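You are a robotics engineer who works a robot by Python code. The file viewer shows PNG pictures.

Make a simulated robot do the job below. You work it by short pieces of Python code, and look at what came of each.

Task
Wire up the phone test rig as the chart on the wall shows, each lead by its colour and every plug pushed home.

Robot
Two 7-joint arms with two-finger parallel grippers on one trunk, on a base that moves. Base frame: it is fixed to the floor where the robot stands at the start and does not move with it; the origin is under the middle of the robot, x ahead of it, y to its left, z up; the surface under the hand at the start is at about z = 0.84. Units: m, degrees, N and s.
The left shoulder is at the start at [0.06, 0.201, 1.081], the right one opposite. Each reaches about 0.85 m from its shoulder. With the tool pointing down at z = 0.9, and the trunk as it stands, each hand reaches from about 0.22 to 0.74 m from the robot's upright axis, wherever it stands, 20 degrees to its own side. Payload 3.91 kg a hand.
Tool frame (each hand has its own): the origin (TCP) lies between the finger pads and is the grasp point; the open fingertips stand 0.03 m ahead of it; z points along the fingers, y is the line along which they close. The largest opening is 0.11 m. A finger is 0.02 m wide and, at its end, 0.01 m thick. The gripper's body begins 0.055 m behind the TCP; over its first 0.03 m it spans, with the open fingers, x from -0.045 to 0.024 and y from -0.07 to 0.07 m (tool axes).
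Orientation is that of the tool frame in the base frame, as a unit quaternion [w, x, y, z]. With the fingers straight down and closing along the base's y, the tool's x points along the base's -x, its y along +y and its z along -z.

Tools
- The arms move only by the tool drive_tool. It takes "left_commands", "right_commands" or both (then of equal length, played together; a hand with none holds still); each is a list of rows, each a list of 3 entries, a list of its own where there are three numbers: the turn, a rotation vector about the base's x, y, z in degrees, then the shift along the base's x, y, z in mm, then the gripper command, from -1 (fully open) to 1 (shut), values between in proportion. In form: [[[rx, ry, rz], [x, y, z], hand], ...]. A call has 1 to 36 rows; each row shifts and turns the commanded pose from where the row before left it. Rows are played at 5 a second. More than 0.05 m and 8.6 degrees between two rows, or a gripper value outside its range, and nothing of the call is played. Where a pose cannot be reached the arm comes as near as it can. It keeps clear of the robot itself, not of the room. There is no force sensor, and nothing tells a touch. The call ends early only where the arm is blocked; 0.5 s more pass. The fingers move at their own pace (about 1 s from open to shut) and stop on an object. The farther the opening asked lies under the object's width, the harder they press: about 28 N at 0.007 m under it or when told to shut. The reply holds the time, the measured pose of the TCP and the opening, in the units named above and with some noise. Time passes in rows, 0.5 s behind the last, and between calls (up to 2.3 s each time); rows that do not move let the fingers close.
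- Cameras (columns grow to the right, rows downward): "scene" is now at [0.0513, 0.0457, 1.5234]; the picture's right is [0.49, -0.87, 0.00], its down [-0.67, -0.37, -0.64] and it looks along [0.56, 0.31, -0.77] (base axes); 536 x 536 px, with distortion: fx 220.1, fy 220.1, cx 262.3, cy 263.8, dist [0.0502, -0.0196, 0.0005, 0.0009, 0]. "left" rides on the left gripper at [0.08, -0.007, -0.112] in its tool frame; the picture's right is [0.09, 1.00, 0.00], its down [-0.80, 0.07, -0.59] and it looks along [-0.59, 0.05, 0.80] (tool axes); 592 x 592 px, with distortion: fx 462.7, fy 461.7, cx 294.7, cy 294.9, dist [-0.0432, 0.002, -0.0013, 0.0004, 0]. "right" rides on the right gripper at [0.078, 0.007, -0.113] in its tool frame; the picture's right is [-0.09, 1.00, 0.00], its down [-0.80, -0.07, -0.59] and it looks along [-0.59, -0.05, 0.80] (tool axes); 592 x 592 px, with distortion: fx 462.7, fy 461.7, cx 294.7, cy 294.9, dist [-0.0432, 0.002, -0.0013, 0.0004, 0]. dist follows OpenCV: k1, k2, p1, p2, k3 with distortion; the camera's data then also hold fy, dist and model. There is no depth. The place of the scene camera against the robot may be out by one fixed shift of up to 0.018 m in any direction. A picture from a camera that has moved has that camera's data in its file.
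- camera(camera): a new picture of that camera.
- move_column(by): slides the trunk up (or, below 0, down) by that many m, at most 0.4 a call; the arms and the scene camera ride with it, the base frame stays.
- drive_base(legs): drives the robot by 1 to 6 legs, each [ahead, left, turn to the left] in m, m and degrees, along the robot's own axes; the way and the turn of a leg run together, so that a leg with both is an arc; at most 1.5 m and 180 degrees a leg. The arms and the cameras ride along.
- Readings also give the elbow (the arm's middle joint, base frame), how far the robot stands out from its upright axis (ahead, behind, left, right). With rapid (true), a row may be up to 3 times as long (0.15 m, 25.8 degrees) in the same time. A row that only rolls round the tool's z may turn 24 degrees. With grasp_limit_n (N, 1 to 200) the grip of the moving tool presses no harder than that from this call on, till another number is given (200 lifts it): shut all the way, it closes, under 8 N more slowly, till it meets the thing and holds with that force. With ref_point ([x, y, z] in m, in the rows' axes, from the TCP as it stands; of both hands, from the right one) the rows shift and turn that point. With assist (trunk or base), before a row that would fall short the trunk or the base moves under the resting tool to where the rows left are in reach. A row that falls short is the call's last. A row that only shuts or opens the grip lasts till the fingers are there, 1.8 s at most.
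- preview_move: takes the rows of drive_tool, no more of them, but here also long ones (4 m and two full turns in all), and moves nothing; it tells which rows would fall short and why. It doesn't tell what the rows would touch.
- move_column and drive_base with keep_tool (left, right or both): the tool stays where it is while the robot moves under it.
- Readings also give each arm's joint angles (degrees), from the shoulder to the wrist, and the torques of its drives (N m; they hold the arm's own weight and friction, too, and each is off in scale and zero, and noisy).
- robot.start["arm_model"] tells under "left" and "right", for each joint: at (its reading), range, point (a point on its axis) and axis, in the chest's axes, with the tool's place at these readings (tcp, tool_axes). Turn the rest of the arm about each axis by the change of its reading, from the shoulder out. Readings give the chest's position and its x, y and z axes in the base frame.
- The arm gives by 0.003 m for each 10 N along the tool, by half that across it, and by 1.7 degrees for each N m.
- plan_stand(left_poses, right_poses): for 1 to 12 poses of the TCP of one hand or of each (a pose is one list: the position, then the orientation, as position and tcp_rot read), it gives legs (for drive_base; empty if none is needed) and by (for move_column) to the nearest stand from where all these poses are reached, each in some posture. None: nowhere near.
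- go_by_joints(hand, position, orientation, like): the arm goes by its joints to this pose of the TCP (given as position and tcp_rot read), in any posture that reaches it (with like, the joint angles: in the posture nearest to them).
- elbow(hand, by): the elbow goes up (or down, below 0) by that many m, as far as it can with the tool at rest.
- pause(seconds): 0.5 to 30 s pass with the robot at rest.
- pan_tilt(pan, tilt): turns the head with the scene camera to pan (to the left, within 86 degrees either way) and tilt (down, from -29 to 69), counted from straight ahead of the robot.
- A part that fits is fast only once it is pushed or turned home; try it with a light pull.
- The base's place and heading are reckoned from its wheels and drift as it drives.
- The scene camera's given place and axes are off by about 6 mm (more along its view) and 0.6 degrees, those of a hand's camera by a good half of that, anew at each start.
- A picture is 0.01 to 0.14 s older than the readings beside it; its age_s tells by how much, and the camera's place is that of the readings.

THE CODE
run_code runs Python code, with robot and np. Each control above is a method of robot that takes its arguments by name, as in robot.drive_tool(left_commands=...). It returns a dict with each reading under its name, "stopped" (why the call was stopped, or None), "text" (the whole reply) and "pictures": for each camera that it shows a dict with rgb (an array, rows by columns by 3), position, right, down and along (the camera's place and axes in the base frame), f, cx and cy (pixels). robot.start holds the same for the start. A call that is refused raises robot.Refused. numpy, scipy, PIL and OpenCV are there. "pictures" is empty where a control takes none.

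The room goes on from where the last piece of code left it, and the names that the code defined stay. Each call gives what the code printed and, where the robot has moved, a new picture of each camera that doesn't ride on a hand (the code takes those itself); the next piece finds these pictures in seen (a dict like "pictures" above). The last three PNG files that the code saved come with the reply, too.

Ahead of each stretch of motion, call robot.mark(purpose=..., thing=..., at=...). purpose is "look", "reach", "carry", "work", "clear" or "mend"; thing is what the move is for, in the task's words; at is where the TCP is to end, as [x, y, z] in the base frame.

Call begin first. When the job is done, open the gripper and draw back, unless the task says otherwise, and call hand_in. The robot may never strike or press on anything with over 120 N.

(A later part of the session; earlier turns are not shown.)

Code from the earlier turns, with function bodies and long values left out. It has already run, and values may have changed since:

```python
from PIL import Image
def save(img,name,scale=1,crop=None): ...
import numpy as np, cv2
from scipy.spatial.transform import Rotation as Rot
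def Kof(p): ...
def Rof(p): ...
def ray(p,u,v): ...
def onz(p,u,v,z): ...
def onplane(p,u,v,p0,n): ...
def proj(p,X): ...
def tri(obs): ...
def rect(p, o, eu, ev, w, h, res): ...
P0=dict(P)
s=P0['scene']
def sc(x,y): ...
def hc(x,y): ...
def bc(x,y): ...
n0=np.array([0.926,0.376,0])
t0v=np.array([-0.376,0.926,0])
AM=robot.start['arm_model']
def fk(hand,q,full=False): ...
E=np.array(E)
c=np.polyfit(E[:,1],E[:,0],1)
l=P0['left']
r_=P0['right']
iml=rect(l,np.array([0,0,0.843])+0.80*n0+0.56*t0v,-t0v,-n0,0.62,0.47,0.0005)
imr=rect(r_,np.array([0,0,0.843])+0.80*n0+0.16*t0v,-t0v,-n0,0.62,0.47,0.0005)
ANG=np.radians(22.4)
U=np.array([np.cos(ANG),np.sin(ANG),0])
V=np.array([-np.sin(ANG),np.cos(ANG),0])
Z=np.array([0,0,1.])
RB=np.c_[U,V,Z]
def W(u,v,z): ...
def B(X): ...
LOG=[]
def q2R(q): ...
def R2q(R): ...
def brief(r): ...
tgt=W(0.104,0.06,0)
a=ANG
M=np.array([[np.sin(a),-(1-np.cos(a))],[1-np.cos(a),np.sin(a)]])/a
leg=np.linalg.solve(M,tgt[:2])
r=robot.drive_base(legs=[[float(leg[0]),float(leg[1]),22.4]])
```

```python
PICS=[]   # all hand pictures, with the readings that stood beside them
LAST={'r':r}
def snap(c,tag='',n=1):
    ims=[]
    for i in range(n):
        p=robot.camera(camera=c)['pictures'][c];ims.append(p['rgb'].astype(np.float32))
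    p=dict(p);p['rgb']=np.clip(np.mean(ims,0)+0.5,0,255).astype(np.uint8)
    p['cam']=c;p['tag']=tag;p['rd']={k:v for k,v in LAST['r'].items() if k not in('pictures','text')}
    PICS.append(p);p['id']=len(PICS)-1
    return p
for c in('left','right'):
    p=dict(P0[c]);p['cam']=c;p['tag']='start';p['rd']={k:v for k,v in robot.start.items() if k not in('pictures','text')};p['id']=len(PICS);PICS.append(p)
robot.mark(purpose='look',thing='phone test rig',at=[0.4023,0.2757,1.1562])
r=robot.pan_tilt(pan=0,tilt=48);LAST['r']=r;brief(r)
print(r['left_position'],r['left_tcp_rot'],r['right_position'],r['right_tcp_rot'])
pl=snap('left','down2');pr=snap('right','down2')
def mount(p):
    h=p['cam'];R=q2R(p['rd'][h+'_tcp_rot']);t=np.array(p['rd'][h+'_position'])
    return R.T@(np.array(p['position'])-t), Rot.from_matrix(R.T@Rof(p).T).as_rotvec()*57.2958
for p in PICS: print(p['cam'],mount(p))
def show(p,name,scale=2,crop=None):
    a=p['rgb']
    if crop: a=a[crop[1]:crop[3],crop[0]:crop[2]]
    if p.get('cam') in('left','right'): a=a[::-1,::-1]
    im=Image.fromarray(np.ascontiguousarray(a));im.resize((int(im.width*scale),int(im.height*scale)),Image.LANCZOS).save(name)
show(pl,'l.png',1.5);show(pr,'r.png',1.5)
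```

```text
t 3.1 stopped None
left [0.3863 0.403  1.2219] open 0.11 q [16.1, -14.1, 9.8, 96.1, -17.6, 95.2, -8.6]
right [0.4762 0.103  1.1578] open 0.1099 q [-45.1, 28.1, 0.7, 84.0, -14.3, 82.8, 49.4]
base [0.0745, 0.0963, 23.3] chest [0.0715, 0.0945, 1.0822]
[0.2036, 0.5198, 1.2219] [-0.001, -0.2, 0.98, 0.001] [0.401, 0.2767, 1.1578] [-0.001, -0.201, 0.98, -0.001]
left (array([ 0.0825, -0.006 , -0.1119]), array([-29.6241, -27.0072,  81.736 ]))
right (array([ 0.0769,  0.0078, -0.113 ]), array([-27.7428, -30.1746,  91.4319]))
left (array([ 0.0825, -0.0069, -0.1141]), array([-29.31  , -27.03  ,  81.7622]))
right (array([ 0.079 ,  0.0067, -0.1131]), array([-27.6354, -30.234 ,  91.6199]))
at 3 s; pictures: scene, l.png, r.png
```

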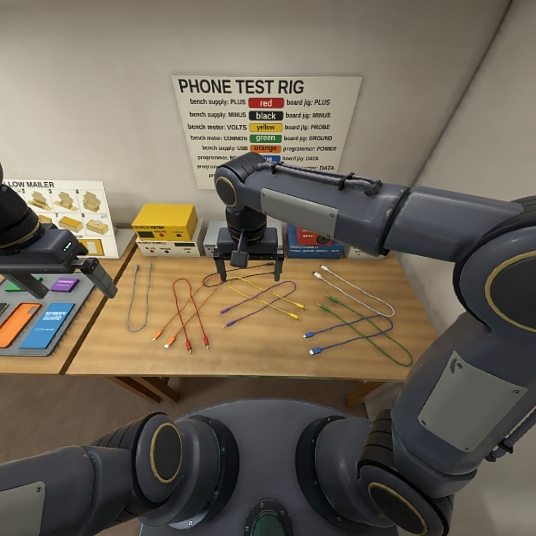

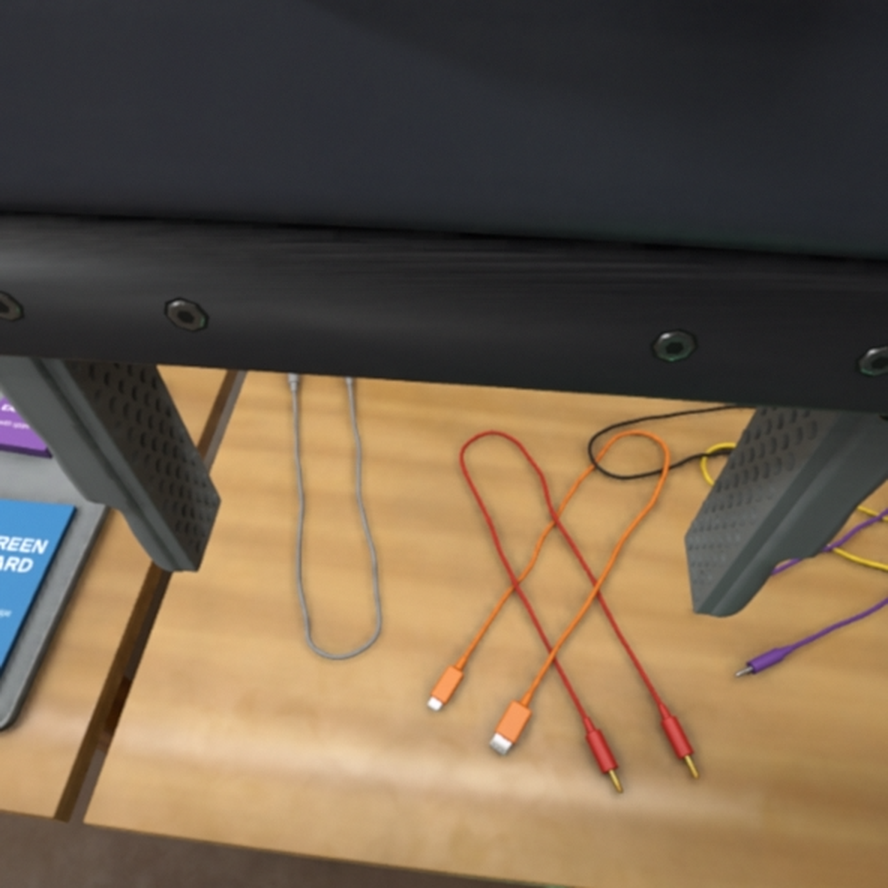

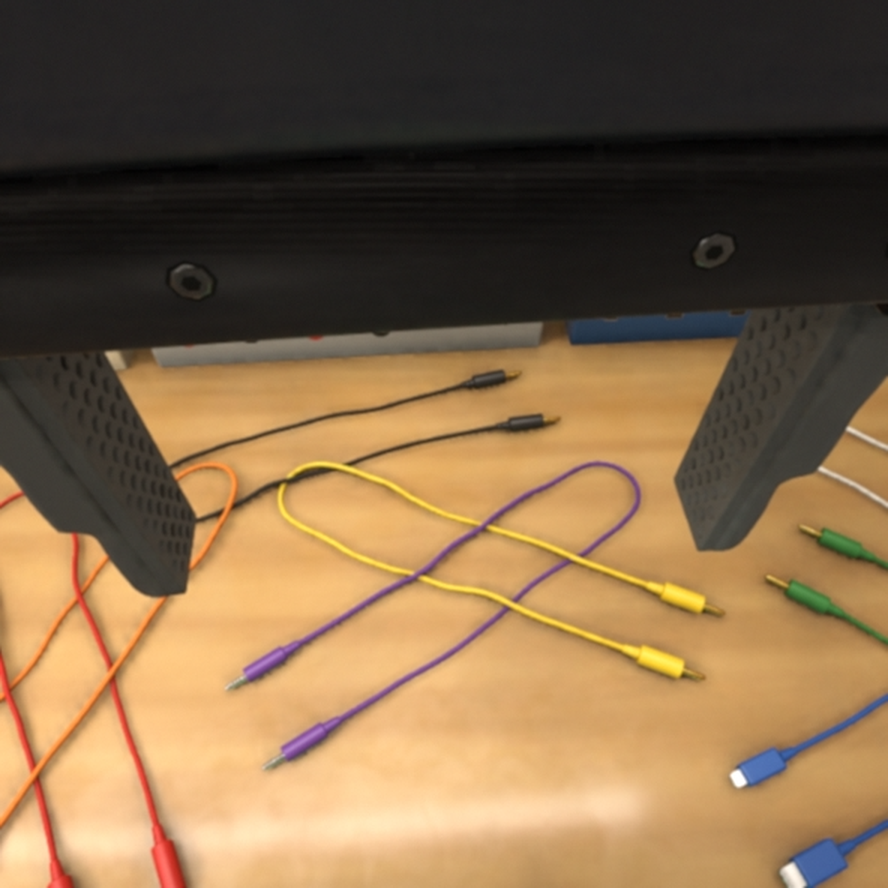

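```python
from scipy.ndimage import gaussian_filter1d
def Rpose(yaw,tilt,roll=0.):
    th=np.radians(tilt)
    R0=np.array([[-np.cos(th),0,np.sin(th)],[0,1,0],[-np.sin(th),0,-np.cos(th)]])
    return Rot.from_euler('z',yaw,degrees=True).as_matrix()@Rot.from_euler('x',roll,degrees=True).as_matrix()@R0   # bench axes
def ytr(Rb,near=0):
    y=Rb[:,1];roll=np.degrees(np.arcsin(y[2]));yaw=np.degrees(np.arctan2(-y[0],y[1]))
    yaw+=360*round((near-yaw)/360)
    R0=(Rot.from_euler('z',yaw,degrees=True).as_matrix()@Rot.from_euler('x',roll,degrees=True).as_matrix()).T@Rb
    return yaw,np.degrees(np.arctan2(R0[0,2],-R0[2,2])),roll
def readpose(h,r=None,near=0):
    r=r or LAST['r'];return np.r_[B(r[h+'_position']),ytr(RB.T@q2R(r[h+'_tcp_rot']),near)]
def g_of(w): return float(np.clip(1-2*w/0.11,-1,1))
CMD={h:np.r_[readpose(h),0.11] for h in('left','right')}
print(CMD)
def densify(wps,blend):
    # wps: list of 7-vectors [u,v,z,yaw,tilt,roll,opening]; unit of way = one full row
    wps=np.array(wps,float);seg=[]
    for a,b in zip(wps[:-1],wps[1:]):
        d=b-a;seg.append(max(np.linalg.norm(d[:3])/0.046,np.linalg.norm(d[3:6])/8.0,1e-3))
    S=np.r_[0,np.cumsum(seg)];n=max(int(S[-1]*40),8);ss=np.linspace(0,S[-1],n)
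    D=np.array([np.interp(ss,S,wps[:,k]) for k in range(7)]).T
    if blend>0 and len(wps)>2:
        sg=blend*n/S[-1];pad=min(int(4*sg)+1,n-1)
        E=np.r_[2*D[0]-D[pad:0:-1],D,2*D[-1]-D[-2:-pad-2:-1]]
        D=gaussian_filter1d(E,sg,axis=0,mode='nearest')[pad:pad+n];D[0]=wps[0];D[-1]=wps[-1]
    d=np.diff(D,axis=0);c=np.maximum(np.linalg.norm(d[:,:3],axis=1)/0.046,np.linalg.norm(d[:,3:6],axis=1)/8.0)+1e-9
    return D,np.r_[0,np.cumsum(c)]
def sample(wps,speed=1.,blend=0.6,n=None,ease=True):
    D,C=densify(wps,blend);L=C[-1]/speed
    def prof(n):
        w=np.ones(n)
        if ease and n>=3: w[0]=w[-1]=0.5
        if ease and n>=7: w[0]=w[-1]=0.35;w[1]=w[-2]=0.75
        return w
    if n is None:
        n=1
        while prof(n).sum()<L: n+=1
    w=prof(n);cs=np.cumsum(w)/w.sum()*C[-1]
    return np.array([np.interp(cs,C,D[:,k]) for k in range(7)]).T
def torows(p0,Q):
    rows=[];a=p0
    for b in Q:
        Ra=RB@Rpose(*a[3:6]);Rb=RB@Rpose(*b[3:6])
        rv=Rot.from_matrix(Rb@Ra.T).as_rotvec()*57.29578
        rows.append([[float(x) for x in rv],[float(x) for x in RB@(b[:3]-a[:3])*1000],g_of(b[6])]);a=b
    return rows
def plan(paths,speed=1.,blend=0.6,ease=True):
    Q={h:sample([CMD[h]]+list(w),speed,blend,None,ease) for h,w in paths.items()}
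    n=max(len(q) for q in Q.values())
    return {h:sample([CMD[h]]+list(w),speed,blend,n,ease) for h,w in paths.items()}
def preview(Q):
    kw={h+'_commands':torows(CMD[h],q) for h,q in Q.items()}
    if len(next(iter(Q.values())))>36:
        kw={h+'_commands':torows(CMD[h],np.r_[q[1:-1:2],q[-1:]]) for h,q in Q.items()}
    r=robot.preview_move(**kw);print(len(next(iter(Q.values()))),'rows:',r['text']);return r
def play(Q,quiet=False,**kw):
    n=len(next(iter(Q.values())));i=0
    while i<n:
        k=min(36,n-i)
        r=robot.drive_tool(**{h+'_commands':torows(CMD[h],q[i:i+k]) for h,q in Q.items()},**kw)
        for h,q in Q.items(): CMD[h]=q[i+k-1].copy()
        LAST['r']=r;LOG.append({k_:v for k_,v in r.items() if k_!='pictures'});i+=k
        if r.get('stopped'): print('STOPPED',r['stopped'],r['text']);break
    if not quiet:
        for h in Q: print('t',r['t'],h,'read',readpose(h,r,CMD[h][3]),'cmd',CMD[h],'open',r[h+'_opening'],'q',r[h+'_joint angles'])
    return r
def mark(purpose,thing,p): robot.mark(purpose=purpose,thing=thing,at=[round(float(x),4) for x in W(*p[:3])])
Q=plan({'left':[[0.54,0.35,1.105,0,52,0,0.03]],'right':[[0.54,-0.17,1.105,0,52,0,0.03]]})
rr=preview(Q);print({k:v for k,v in rr.items() if k!='text'})
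```

```text
{'left': array([ 0.3863,  0.403 ,  1.2219,  0.6691, -0.0893,  0.1352,  0.11  ]), 'right': array([ 0.4762,  0.103 ,  1.1578,  0.7816, -0.1352, -0.0892,  0.11  ])}
9 rows: every row is in reach
{'stopped': None, 'every row is in reach': '', 'pictures': {}}
at 3 s; pictures: scene
```

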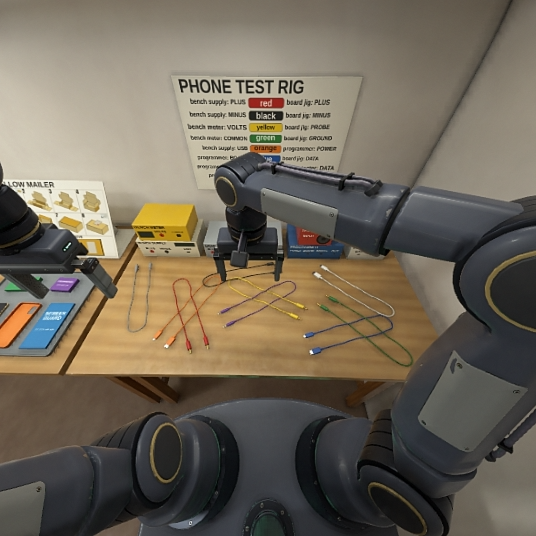

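```python
for h in CMD: CMD[h][3:6]=[0.73,0,0]
Q=plan({'left':[[0.54,0.35,1.105,0,52,0,0.03]],'right':[[0.54,-0.17,1.105,0,52,0,0.03]]})
mark('look','socket labels of the phone test rig',Q['left'][-1])
r=play(Q)
pl=snap('left','look',3);pr=snap('right','look',3)
for p in (pl,pr): print(p['cam'],mount(p),p['age_s'])
show(pl,'l.png',2.5,(0,0,592,330));show(pr,'r.png',2.5,(0,0,592,330))
```

```text
t 6.2 left read [ 0.5391  0.3481  1.1055 -0.1109 52.1149 -0.1135] cmd [ 0.54   0.35   1.105  0.    52.     0.     0.03 ] open 0.0304 q [30.5, -7.7, 21.0, 129.7, -34.6, 3.9, 14.6]
t 6.2 right read [ 0.5398 -0.1721  1.1042 -0.0628 51.632   0.0868] cmd [ 0.54  -0.17   1.105  0.    52.     0.     0.03 ] open 0.0295 q [-24.9, -6.7, -18.1, 132.7, -88.2, 19.6, 75.0]
left (array([ 0.0804, -0.0039, -0.1135]), array([-29.5543, -26.7968,  81.8347])) 0.014
right (array([ 0.0782,  0.0083, -0.1131]), array([-27.5602, -30.2688,  91.4665])) 0.024
at 6 s; pictures: scene, l.png, r.png
```

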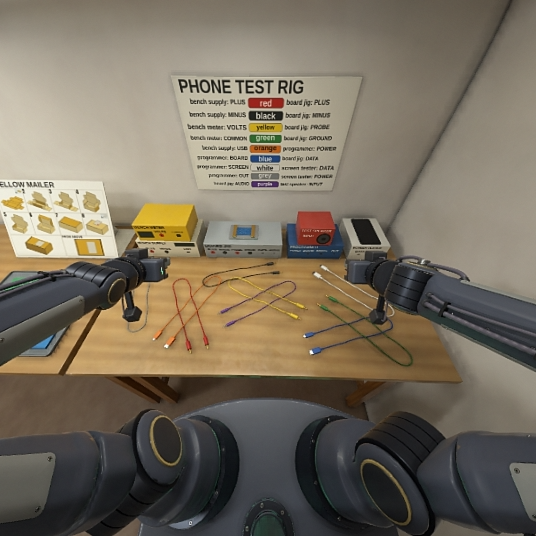

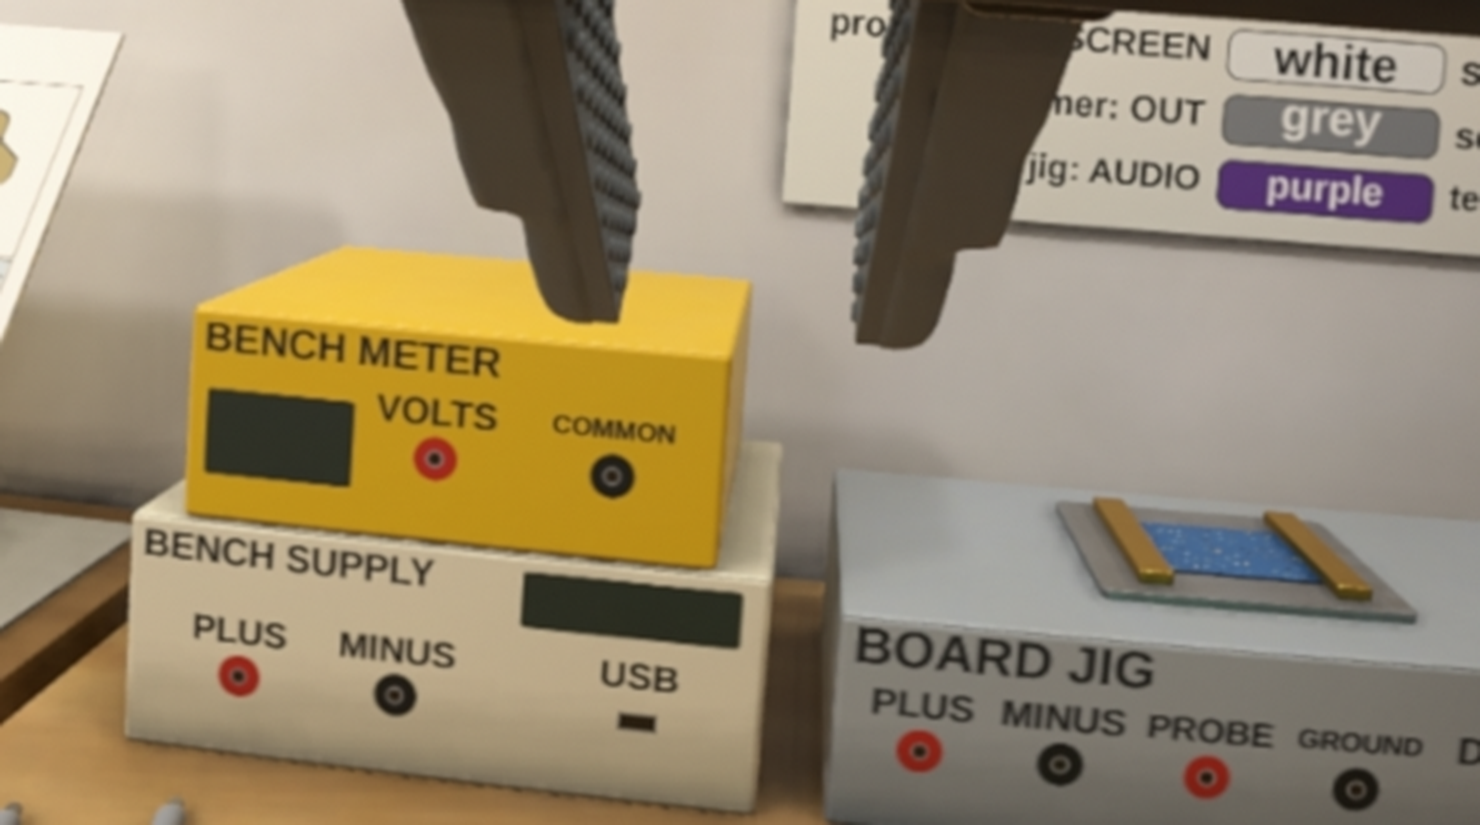

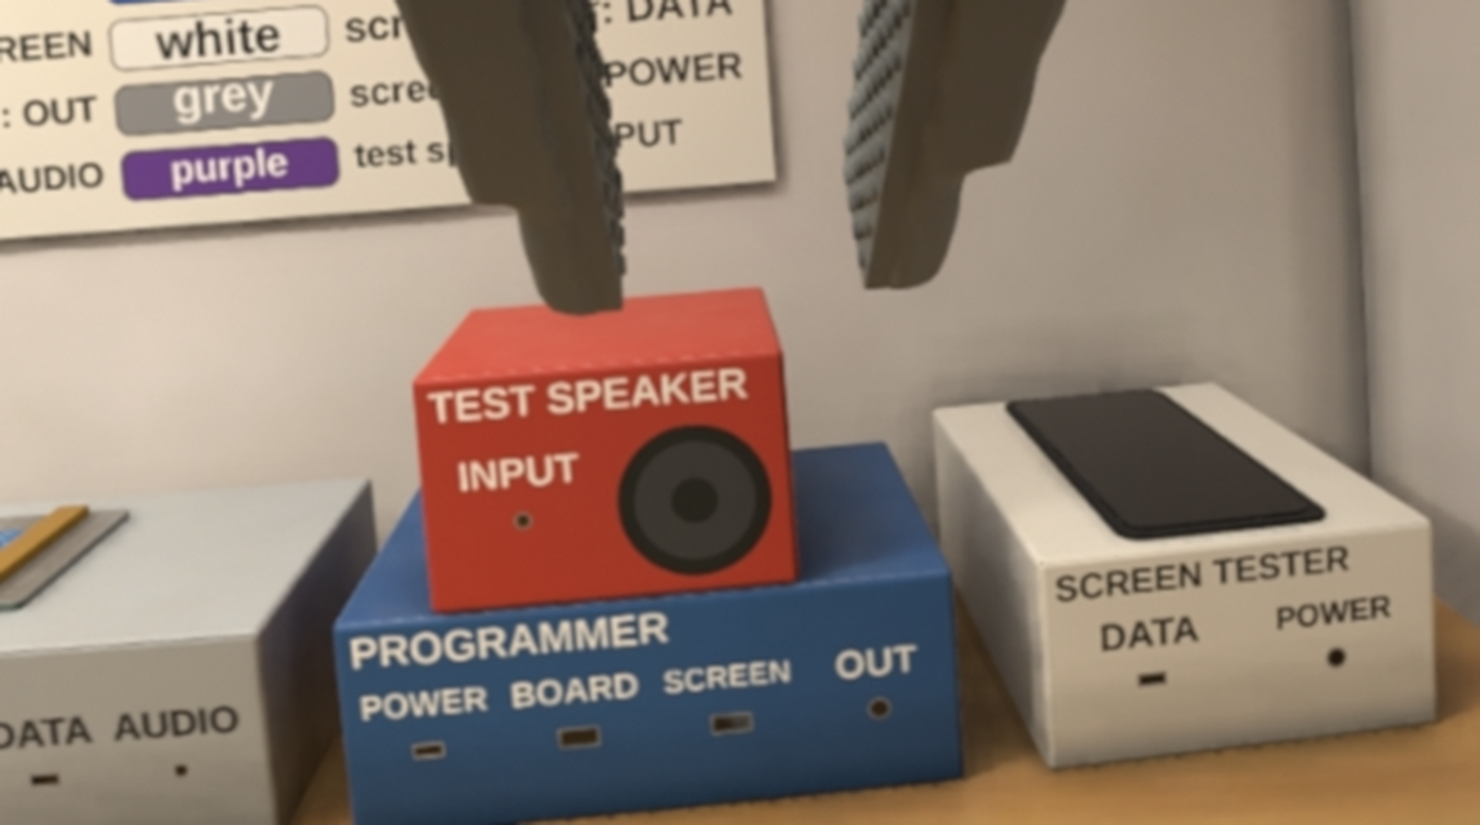

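```python
def dpx(x,y,scale=2.5,crop=(0,0,592,330)): return (crop[2]-1-((x+0.5)/scale-0.5),crop[3]-1-((y+0.5)/scale-0.5))
LK=dict(left=pl,right=pr)
for nme,p,q in [('supBL',pl,(126,737)),('supBR',pl,(752,810)),('prBM',pr,(560,812)),('prBR',pr,(962,776)),('stBL',pr,(1054,768)),('stBR',pr,(1436,718))]:
    print(nme,B(onz(p,*dpx(*q),0.84)))
p=PICS[3]
for nme,q in dict(jigBL=(160,365),jigBR=(541,346),prBL=(572,344),prM=(740,336)).items():
    print(nme,B(onz(p,*dpx(*q,1.5,(0,0,592,592)),0.84)))
socks=dict(sPLUS=(pl,238,676),sMINUS=(pl,395,694),sUSB=(pl,637,722),mVOLTS=(pl,435,458),mCOMMON=(pl,612,476),jPLUS=(pl,919,751),jMINUS=(pl,1060,764),jPROBE=(pl,1206,777),jGROUND=(pl,1356,789),
 jDATA=(pr,45,779),jAUDIO=(pr,181,770),pPOWER=(pr,428,750),pBOARD=(pr,579,737),pSCREEN=(pr,731,723),pOUT=(pr,879,708),kINPUT=(pr,523,520),tDATA=(pr,1152,679),tPOWER=(pr,1337,657))
for k,(p,x,y) in socks.items(): print(k,B(onplane(p,*dpx(x,y),0.825*U,U)))
for p in PICS:
    h=p['cam'];rd=p['rd'];pos,R=fk(h,rd[h+'_joint angles']);C=np.array(rd['chest axes']).T
    Rw=C@R;tw=C@pos+rd['chest position']
    print(h,Rw.T@(np.array(p['position'])-tw),Rot.from_matrix(Rw.T@Rof(p).T).as_rotvec()*57.2958,mount(p))
```

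```text
supBL [0.8045 0.5794 0.84  ]
supBR [0.8042 0.3437 0.84  ]
prBM [ 0.8113 -0.1019  0.84  ]
prBR [ 0.8079 -0.2493  0.84  ]
stBL [ 0.8064 -0.2835  0.84  ]
stBR [ 0.8074 -0.4336  0.84  ]
jigBL [0.8166 0.3185 0.84  ]
jigBR [ 0.8137 -0.0074  0.84  ]
prBL [ 0.8141 -0.0347  0.84  ]
prM [ 0.8137 -0.1856  0.84  ]
sPLUS [0.825  0.5464 0.8568]
sMINUS [0.825  0.4836 0.8569]
sUSB [0.825  0.3896 0.8562]
mVOLTS [0.825  0.4731 0.9509]
mCOMMON [0.825  0.4053 0.9504]
jPLUS [0.825  0.2829 0.8556]
jMINUS [0.825  0.2302 0.8555]
jPROBE [0.825  0.1758 0.8552]
jGROUND [0.825  0.1197 0.855 ]
jDATA [0.825  0.089  0.8605]
jAUDIO [0.825  0.0385 0.86  ]
pPOWER [ 0.825  -0.0531  0.8599]
pBOARD [ 0.825  -0.1092  0.8596]
pSCREEN [ 0.825  -0.1663  0.8593]
pOUT [ 0.825  -0.2226  0.8592]
kINPUT [ 0.825  -0.0953  0.9446]
tDATA [ 0.825  -0.3293  0.8587]
tPOWER [ 0.825  -0.4045  0.8586]
left [ 0.0811 -0.0058 -0.1138] [-29.5856 -26.9257  81.7029] (array([ 0.0825, -0.006 , -0.1119]), array([-29.6241, -27.0072,  81.736 ]))
right [ 0.0751  0.0086 -0.1146] [-27.663  -30.1169  91.4467] (array([ 0.0769,  0.0078, -0.113 ]), array([-27.7428, -30.1746,  91.4319]))
left [ 0.0815 -0.0059 -0.1169] [-29.3845 -26.8596  81.7957] (array([ 0.0825, -0.0069, -0.1141]), array([-29.31  , -27.03  ,  81.7622]))
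right [ 0.0774  0.0081 -0.1163] [-27.4624 -30.173   91.5592] (array([ 0.079 ,  0.0067, -0.1131]), array([-27.6354, -30.234 ,  91.6199]))
left [ 0.078  -0.0041 -0.1159] [-29.4548 -26.9499  81.7352] (array([ 0.0804, -0.0039, -0.1135]), array([-29.5543, -26.7968,  81.8347]))
right [ 0.0762  0.0082 -0.1139] [-27.434  -30.2291  91.6245] (array([ 0.0782,  0.0083, -0.1131]), array([-27.5602, -30.2688,  91.4665]))
at 6 s; pictures: none, as the robot has not moved
```

```python
from PIL import ImageDraw
def scene(n=4):
    ims=[]
    for i in range(n):
        p=robot.camera(camera='scene')['pictures']['scene'];ims.append(p['rgb'].astype(np.float32))
    p=dict(p);p['rgb']=np.clip(np.mean(ims,0)+0.5,0,255).astype(np.uint8);p['cam']='scene';return p
ZT=0.84
def top(p,name,u0,u1,v0,v1,res,z=None,step=0.05,pts=()):
    z=ZT+0.004 if z is None else z
    im=Image.fromarray(rect(p,W(u1,v1,z),-V,-U,v1-v0,u1-u0,res));d=ImageDraw.Draw(im)
    for u in np.arange(np.ceil(u0/step)*step,u1,step):
        y=(u1-u)/res;d.line([(0,y),(12,y)],fill=(0,255,255));d.text((14,y-5),'%.3f'%u,fill=(0,255,255))
        for v in np.arange(np.ceil(v0/step)*step,v1,step):
            x=(v1-v)/res;d.point([(x,y),(x+1,y),(x-1,y),(x,y+1),(x,y-1)],fill=(0,255,255))
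    for v in np.arange(np.ceil(v0/step)*step,v1,step):
        x=(v1-v)/res;d.line([(x,0),(x,12)],fill=(0,255,255));d.text((x+2,12),'%.3f'%v,fill=(0,255,255))
    for q in pts:
        q=np.array(q);xy=[((v1-a[1])/res,(u1-a[0])/res) for a in q];d.line(xy,fill=(255,0,255))
    im.save(name)
S1=scene()
top(S1,'top.png',0.33,0.86,-0.5,0.62,0.0008)
top(PICS[3],'t2.png',0.40,0.85,-0.30,0.35,0.0005)
```

```text
at 6 s; pictures: top.png, t2.png
```

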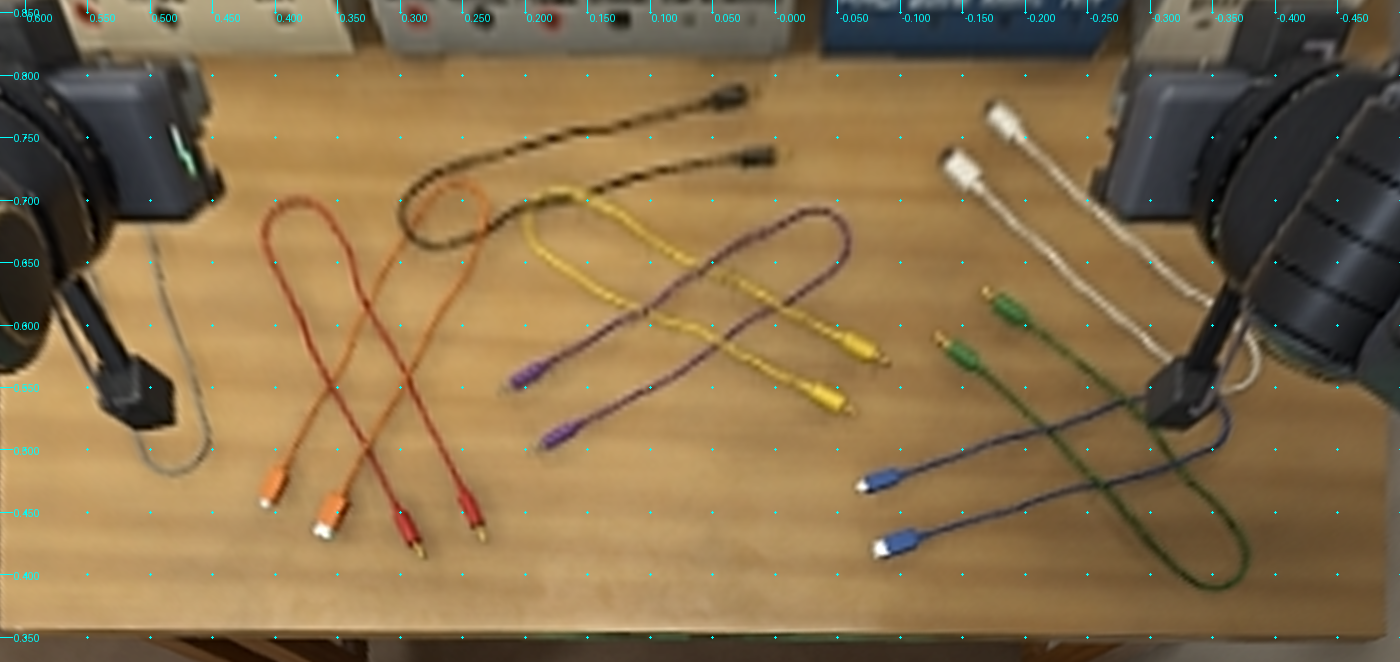

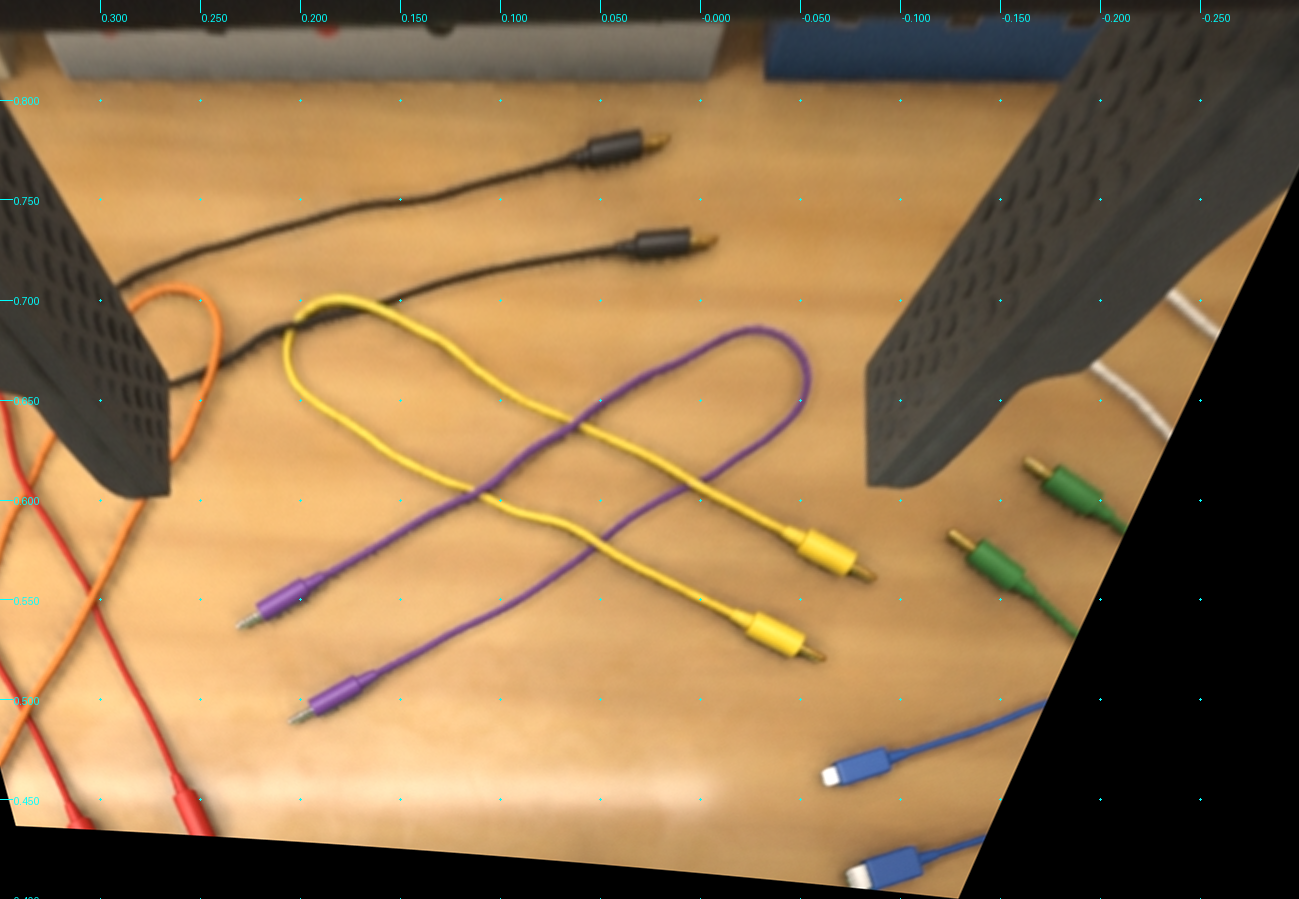

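```python
def pp(p,x,y,u=0.81): return B(onplane(p,*dpx(x,y),u*U,U))
for nme,p,q in [('sup',pl,[(134,516),(773,572),(126,737),(752,810)]),('met',pl,[(198,307),(729,357),(187,512),(717,566)]),('jig',pl,[(843,617),(832,815)]),('jig',pr,[(258,638)]),
   ('pro',pr,[(337,628),(948,569),(962,776)]),('spk',pr,[(415,383),(782,352),(432,612),(797,580)]),('tes',pr,[(1043,563),(1430,522),(1054,768),(1436,718)])]:
    print(nme,[pp(p,*a) for a in q])
for k,(p,x,y) in socks.items(): print(k,pp(p,x,y))
```

```text
sup [array([0.81  , 0.5826, 0.9229]), array([0.81  , 0.3426, 0.9263]), array([0.81  , 0.5826, 0.8363]), array([0.81  , 0.3437, 0.8361])]
met [array([0.81  , 0.5614, 1.0043]), array([0.81  , 0.3639, 1.0032]), array([0.81  , 0.5619, 0.9266]), array([0.81  , 0.3629, 0.9266])]
jig [array([0.81  , 0.3163, 0.912 ]), array([0.81  , 0.3145, 0.8373])]
jig [array([ 0.81  , -0.0009,  0.9156])]
pro [array([ 0.81  , -0.029 ,  0.9169]), array([ 0.81 , -0.249,  0.918]), array([ 0.81  , -0.2498,  0.8386])]
spk [array([ 0.81 , -0.064,  1.003]), array([ 0.81  , -0.1939,  1.0033]), array([ 0.81  , -0.0629,  0.9198]), array([ 0.81  , -0.1937,  0.9194])]
tes [array([ 0.81  , -0.2843,  0.9166]), array([ 0.81  , -0.4349,  0.9159]), array([ 0.81  , -0.2845,  0.8376]), array([ 0.81  , -0.4353,  0.8383])]
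sPLUS [0.81   0.5393 0.8658]
sMINUS [0.81   0.4787 0.8659]
sUSB [0.81   0.388  0.8652]
mVOLTS [0.81   0.4686 0.9566]
mCOMMON [0.81   0.4031 0.9561]
jPLUS [0.81   0.2851 0.8647]
jMINUS [0.81   0.2342 0.8645]
jPROBE [0.81   0.1817 0.8642]
jGROUND [0.81   0.1277 0.8641]
jDATA [0.81   0.08   0.8695]
jAUDIO [0.81   0.0313 0.869 ]
pPOWER [ 0.81   -0.057   0.8688]
pBOARD [ 0.81   -0.1112  0.8686]
pSCREEN [ 0.81   -0.1662  0.8683]
pOUT [ 0.81   -0.2205  0.8682]
kINPUT [ 0.81   -0.0978  0.9506]
tDATA [ 0.81   -0.3234  0.8677]
tPOWER [ 0.81   -0.3959  0.8676]
at 6 s; pictures: none, as the robot has not moved
```

```python
BOX=dict(sup=[0.808,0.99,0.343,0.583,0.8,0.928],met=[0.808,0.96,0.363,0.562,0.8,1.006],jig=[0.808,0.97,-0.005,0.317,0.8,0.918],
 pro=[0.808,0.95,-0.25,-0.029,0.8,0.918],spk=[0.81,0.92,-0.195,-0.063,0.8,1.004],tes=[0.808,1.0,-0.436,-0.284,0.8,0.925],wall=[-1,2,-1,-0.52,0,2])
def gpts(w):
    P_={}
    def box(x,y,z,st=0.005):
        g=np.meshgrid(*[np.linspace(a,b,max(2,int(abs(b-a)/st)+1)) for a,b in(x,y,z)]);return np.c_[g[0].ravel(),g[1].ravel(),g[2].ravel()]
    P_['finger']=np.vstack([box((-.01,.01),(sg*w/2,sg*(w/2+.010)),(0.01,0.03)) for sg in(1,-1)]+[box((-.012,.012),(sg*w/2,sg*(w/2+.022)),(-0.055,0.01)) for sg in(1,-1)])
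    P_['body']=box((-.045,.024),(-.07,.07),(-.085,-.055),0.008)
    a=np.linspace(0,2*np.pi,24);P_['wrist']=np.vstack([np.c_[0.052*np.cos(a),0.052*np.sin(a),np.full(24,z)] for z in np.arange(-0.26,-0.085,0.015)])
    P_['cam']=box((0.062,0.115),(-.03,.03),(-.15,-.095),0.012)
    return P_
def clear(Q,verbose=True):
    best={}
    for q in np.atleast_2d(Q):
        R=Rpose(*q[3:6])
        for part,X in gpts(q[6]).items():
            Y=X@R.T+q[:3]
            ds={'table':Y[:,2].min()-ZT}
            for k,b in BOX.items():
                lo=np.array(b[0::2]);hi=np.array(b[1::2]);d=np.maximum(lo-Y,Y-hi)
                ds[k]=np.where((d>0).any(1),np.linalg.norm(np.maximum(d,0),axis=1),d.max(1)).min()
            for k,d in ds.items():
                if d<best.get((part,k),1): best[(part,k)]=d
    o=sorted(best.items(),key=lambda a:a[1])[:4]
    if verbose: print('clearance',[(k,round(d*1000,1)) for k,d in o])
    return best
def grasp_pose(fu,fv,yaw,tilt=25,c=0.001,margin=0.003,w=0.03,zt=None):
    # (fu,fv): middle of the plug body's front face
    th=np.radians(tilt);d=np.array([np.cos(np.radians(yaw)),np.sin(np.radians(yaw))])
    fr=0.01*np.cos(th)+0.03*np.sin(th)+margin
    return np.r_[np.array([fu,fv])-d*fr,(ZT if zt is None else zt)+c+0.01*abs(np.sin(th))+0.03*np.cos(th),yaw,tilt,0,w]
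g=grasp_pose(0.768,-0.170,42);print(g);clear(g)
mid=[0.665,-0.19,0.99,14,40,0,0.03]
Q=plan({'right':[mid]});clear(Q['right']);preview(Q)
mark('reach','white lead, small USB plug',g)
r=play(Q);p=snap('right','mid',3);print(mount(p));show(p,'r.png',2.5,(0,0,592,340))
```

```text
[ 0.7496 -0.1866  0.8724 42.     25.      0.      0.03  ]
clearance [(('finger', 'table'), np.float64(1.0)), (('body', 'pro'), np.float64(18.9)), (('body', 'spk'), np.float64(21.7)), (('finger', 'pro'), np.float64(22.4))]
clearance [(('finger', 'spk'), np.float64(113.5)), (('finger', 'table'), np.float64(120.6)), (('finger', 'pro'), np.float64(123.9)), (('finger', 'tes'), np.float64(143.0))]
5 rows: every row is in reach
t 8.0 right read [ 0.6633 -0.1919  0.9896 13.9094 39.6316  0.0479] cmd [ 0.665 -0.19   0.99  14.    40.     0.     0.03 ] open 0.0295 q [25.1, 27.2, 20.2, 107.3, -55.3, 12.0, 20.7]
(array([ 0.0765,  0.0069, -0.1108]), array([-27.6239, -30.2889,  91.5225]))
at 8 s; pictures: scene, r.png
```

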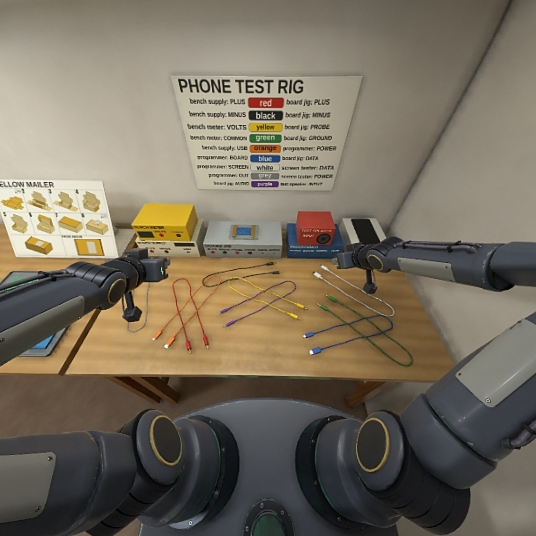

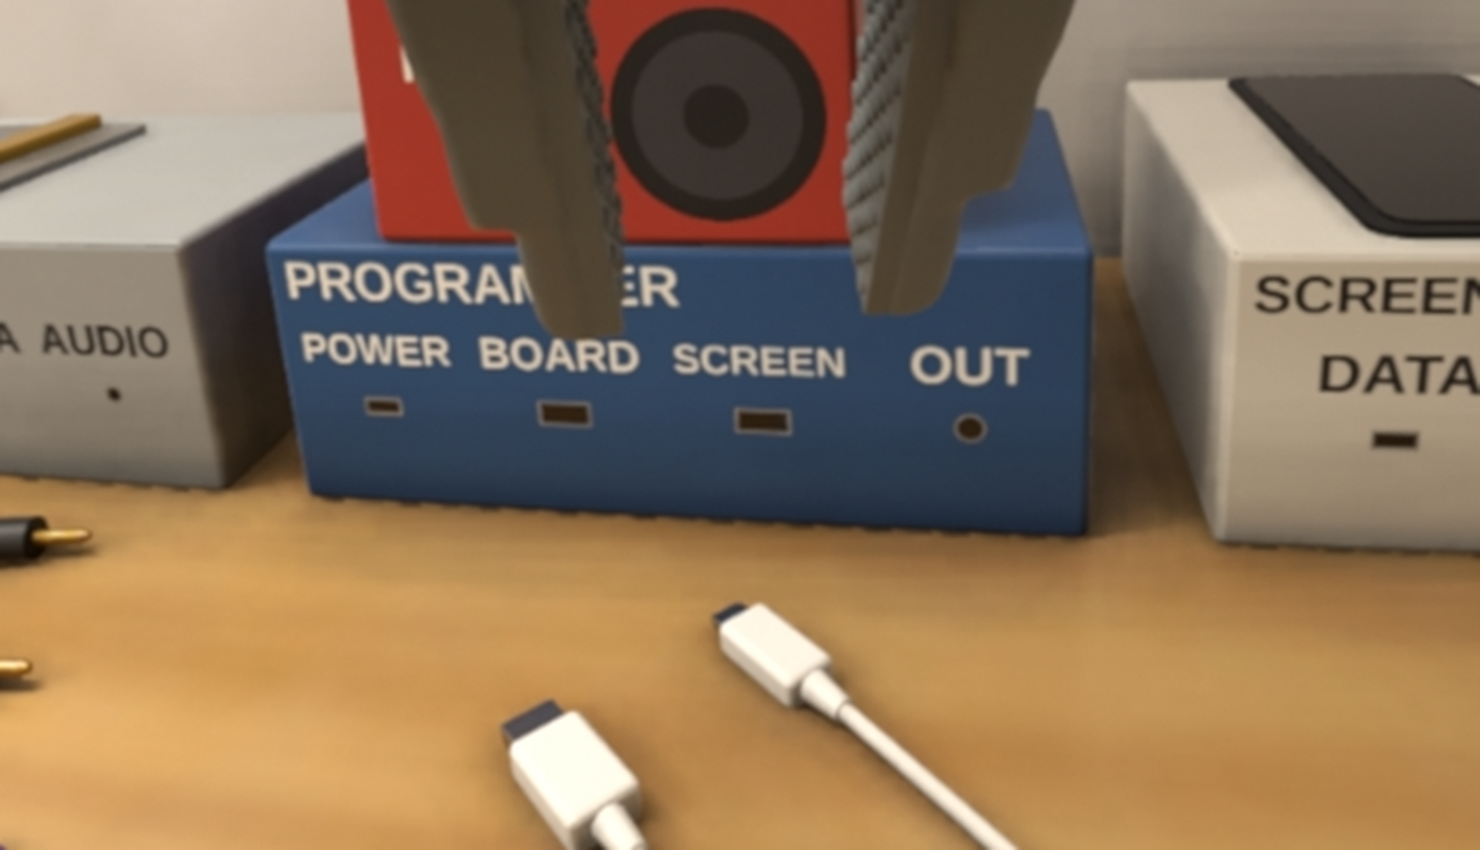

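```python
print('elbow',B(r['right_elbow']),r['stands out'])
cr=(0,0,592,340)
for q in [(760,603),(720,627),(832,655),(790,684),(735,604),(714,617)]:
    print(B(onz(p,*dpx(*q,2.5,cr),0.847)))
top(p,'t2.png',0.68,0.82,-0.26,-0.10,0.00015,z=0.846,step=0.01)
```

```text
elbow [ 0.3077 -0.3029  1.3391] [0.59, 0.287, 0.358, 0.438]
[ 0.768  -0.1699  0.847 ]
[ 0.7586 -0.162   0.847 ]
[ 0.7519 -0.1886  0.847 ]
[ 0.742  -0.1806  0.847 ]
[ 0.767 -0.164  0.847]
[ 0.7619 -0.1599  0.847 ]
at 8 s; pictures: t2.png
```

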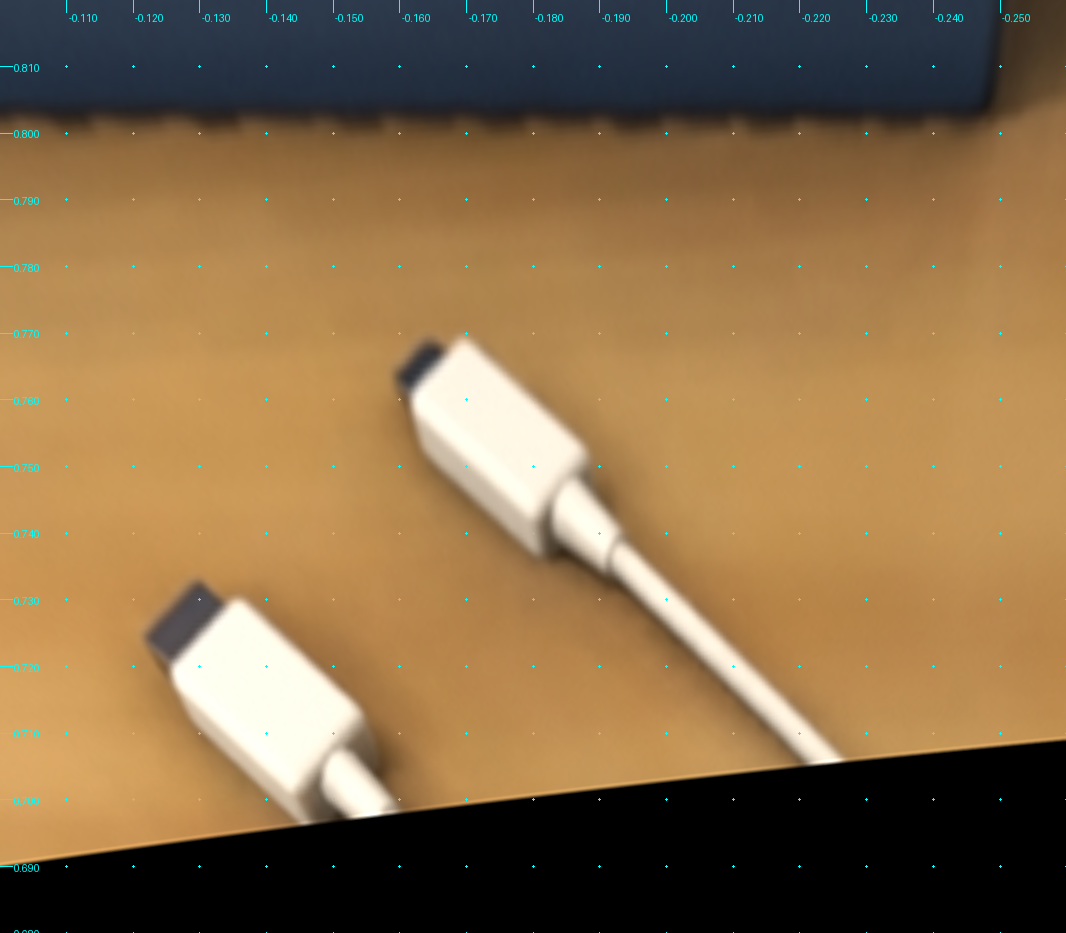

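```python
g=grasp_pose(0.7635,-0.166,48);clear(g)
def hover(g,h=0.04,back=0.012):
    q=g.copy();q[2]+=h;q[0]-=back*np.cos(np.radians(g[3]));q[1]-=back*np.sin(np.radians(g[3]));return q
Q=plan({'right':[hover(g)]});clear(Q['right']);preview(Q)
r=play(Q);print('elbow',B(r['right_elbow']),r['stands out'])
p=snap('right','hover',3);print(mount(p));show(p,'r.png',2.5,(0,0,592,340))
```

```text
clearance [(('finger', 'table'), np.float64(1.0)), (('body', 'spk'), np.float64(16.8)), (('body', 'pro'), np.float64(17.8)), (('finger', 'pro'), np.float64(23.5))]
clearance [(('body', 'spk'), np.float64(28.8)), (('finger', 'pro'), np.float64(31.5)), (('finger', 'spk'), np.float64(35.5)), (('finger', 'table'), np.float64(41.0))]
6 rows: every row is in reach
t 9.8 right read [ 0.7376 -0.1947  0.91   48.0596 25.1317 -0.0675] cmd [ 0.7389 -0.1933  0.9124 48.     25.      0.      0.03  ] open 0.0295 q [35.6, 57.6, 44.5, 71.5, -45.6, 50.3, -36.6]
elbow [ 0.3992 -0.3566  1.1913] [0.673, 0.287, 0.358, 0.498]
(array([ 0.0768,  0.0064, -0.1129]), array([-27.5228, -30.0037,  91.5211]))
at 10 s; pictures: scene, r.png
```

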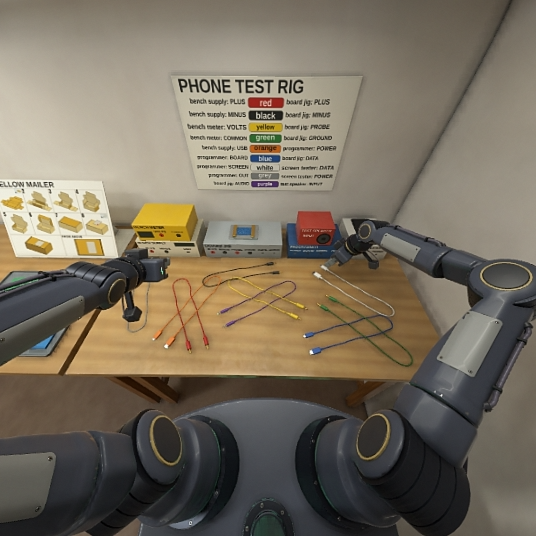

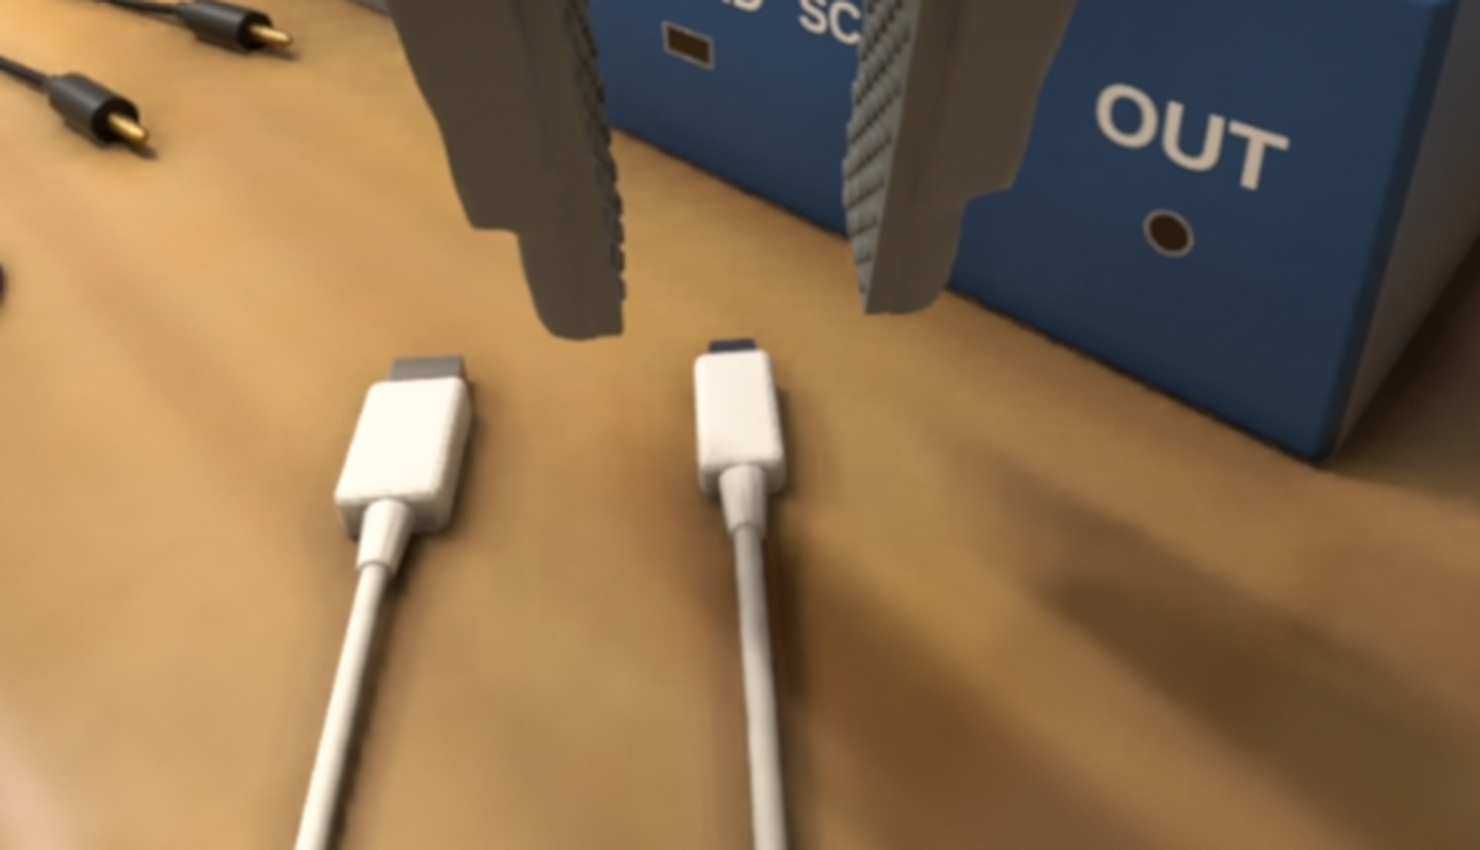

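```python
from scipy.optimize import least_squares
# calibration state -------------------------------------------------
CAL={h:np.zeros(6) for h in('left','right')}      # camera-frame correction (t, rotvec)
SEG={0:np.zeros(3),1:np.zeros(3)}                 # base odometry correction per stand (du,dv,dyaw)
for p in PICS: p['seg']=0 if p['tag']=='start' else 1
CURSEG=1
def fix(p,cal=None,seg=None,e=None):
    cal=CAL[p['cam']] if cal is None else cal;seg=SEG[p.get('seg',CURSEG)] if seg is None else seg
    e=p.get('e',np.zeros(6)) if e is None else e
    if 'Rc' not in p: p['Rc']=Rof(p).T
    R=p['Rc'];t=np.array(p['position'])+R@cal[:3];R=R@Rot.from_rotvec(cal[3:]).as_matrix()
    c,s_=np.cos(seg[2]),np.sin(seg[2]);Rz=np.array([[c,-s_,0],[s_,c,0],[0,0,1]]);o=W(0.7,0.06,0)
    t=Rz@(t-o)+o+W(seg[0],seg[1],0)+e[:3];R=Rot.from_rotvec(e[3:]).as_matrix()@Rz@R
    q={k:p[k] for k in('f','fy','cx','cy','dist','rgb','cam','rd','id')};q.update(position=t,right=R[:,0],down=R[:,1],along=R[:,2]);return q
MNT={}
def upd_mount():
    for h in('left','right'):
        ms=[mount(p) for p in PICS if p['cam']==h and not p.get('dup')]
        MNT[h]=(np.mean([m[0] for m in ms],0),Rot.from_rotvec(np.radians([m[1] for m in ms])).mean().as_matrix())
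upd_mount();print(MNT)
def toolpose(p):
    t,R=MNT[p['cam']];Rw=Rof(p).T@R.T;return np.array(p['position'])-Rw@t,Rw
def handmask(p):
    h=p['cam'];w=p['rd'][h+'_opening'];t,R=toolpose(p);m=np.zeros((592,592),np.uint8)
    for sg in(1,-1):
        for (x,y1,z0,z1) in((0.012,0.013,0.008,0.033),(0.014,0.024,-0.06,0.012)):
            X=np.array([[a,sg*(w/2+b),c] for a in(-x,x) for b in(-0.003,y1) for c in(z0,z1)])@R.T+t
            cv2.fillConvexPoly(m,cv2.convexHull(proj(fix(p,seg=np.zeros(3),e=np.zeros(6)),X).astype(np.int32)),255)
    yy,xx=np.mgrid[:592,:592]
    m[yy>(312+0.075*xx if h=='left' else 385-0.065*xx)]=255
    return cv2.dilate(m,np.ones((7,7),np.uint8))
PAN=dict(sup=[0.343,0.583,0.845,0.924],met=[0.363,0.562,0.928,1.003],jig=[-0.003,0.316,0.845,0.913],pro=[-0.249,-0.03,0.845,0.915],spk=[-0.194,-0.064,0.922,1.002],tes=[-0.435,-0.285,0.845,0.914])
PL={k:np.array([0.81,0.0]) for k in PAN}   # u at the panel's middle, du/dv
def pan_u(k,v): return PL[k][0]+PL[k][1]*(v-(PAN[k][0]+PAN[k][1])/2)
RES=0.00025
def ortho(p,k,res=RES,pad=0.01,mask=True):
    v0,v1,z0,z1=PAN[k];v0-=pad;v1+=pad;z0-=pad;z1+=pad
    f=fix(p);o=W(pan_u(k,v1),v1,z1);eu=-V-PL[k][1]*U
    im=rect(f,o,eu,-Z,v1-v0,z1-z0,res)
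    if 'hm' not in p: p['hm']=255-handmask(p)
    f2=dict(f);f2['rgb']=p['hm'];m=rect(f2,o,eu,-Z,v1-v0,z1-z0,res)>250
    return im,m,(lambda x,y:o+eu*x*res-Z*y*res)
ims=[ortho(PICS[i],'pro') for i in(5,6,7)]
Image.fromarray(np.vstack([a[0]*(0.4+0.6*a[1][...,None]) for a in ims]).astype(np.uint8)).save('o.png')
```

```text
{'left': (array([ 0.0818, -0.0056, -0.1132]), array([[ 0.0892, -0.8007, -0.5923],
       [ 0.996 ,  0.0715,  0.0533],
       [-0.0003, -0.5947,  0.8039]])), 'right': (array([ 0.0775,  0.0072, -0.1126]), array([[-0.0884, -0.8006, -0.5926],
       [ 0.9961, -0.071 , -0.0528],
       [ 0.0002, -0.595 ,  0.8037]]))}
at 10 s; pictures: o.png
```

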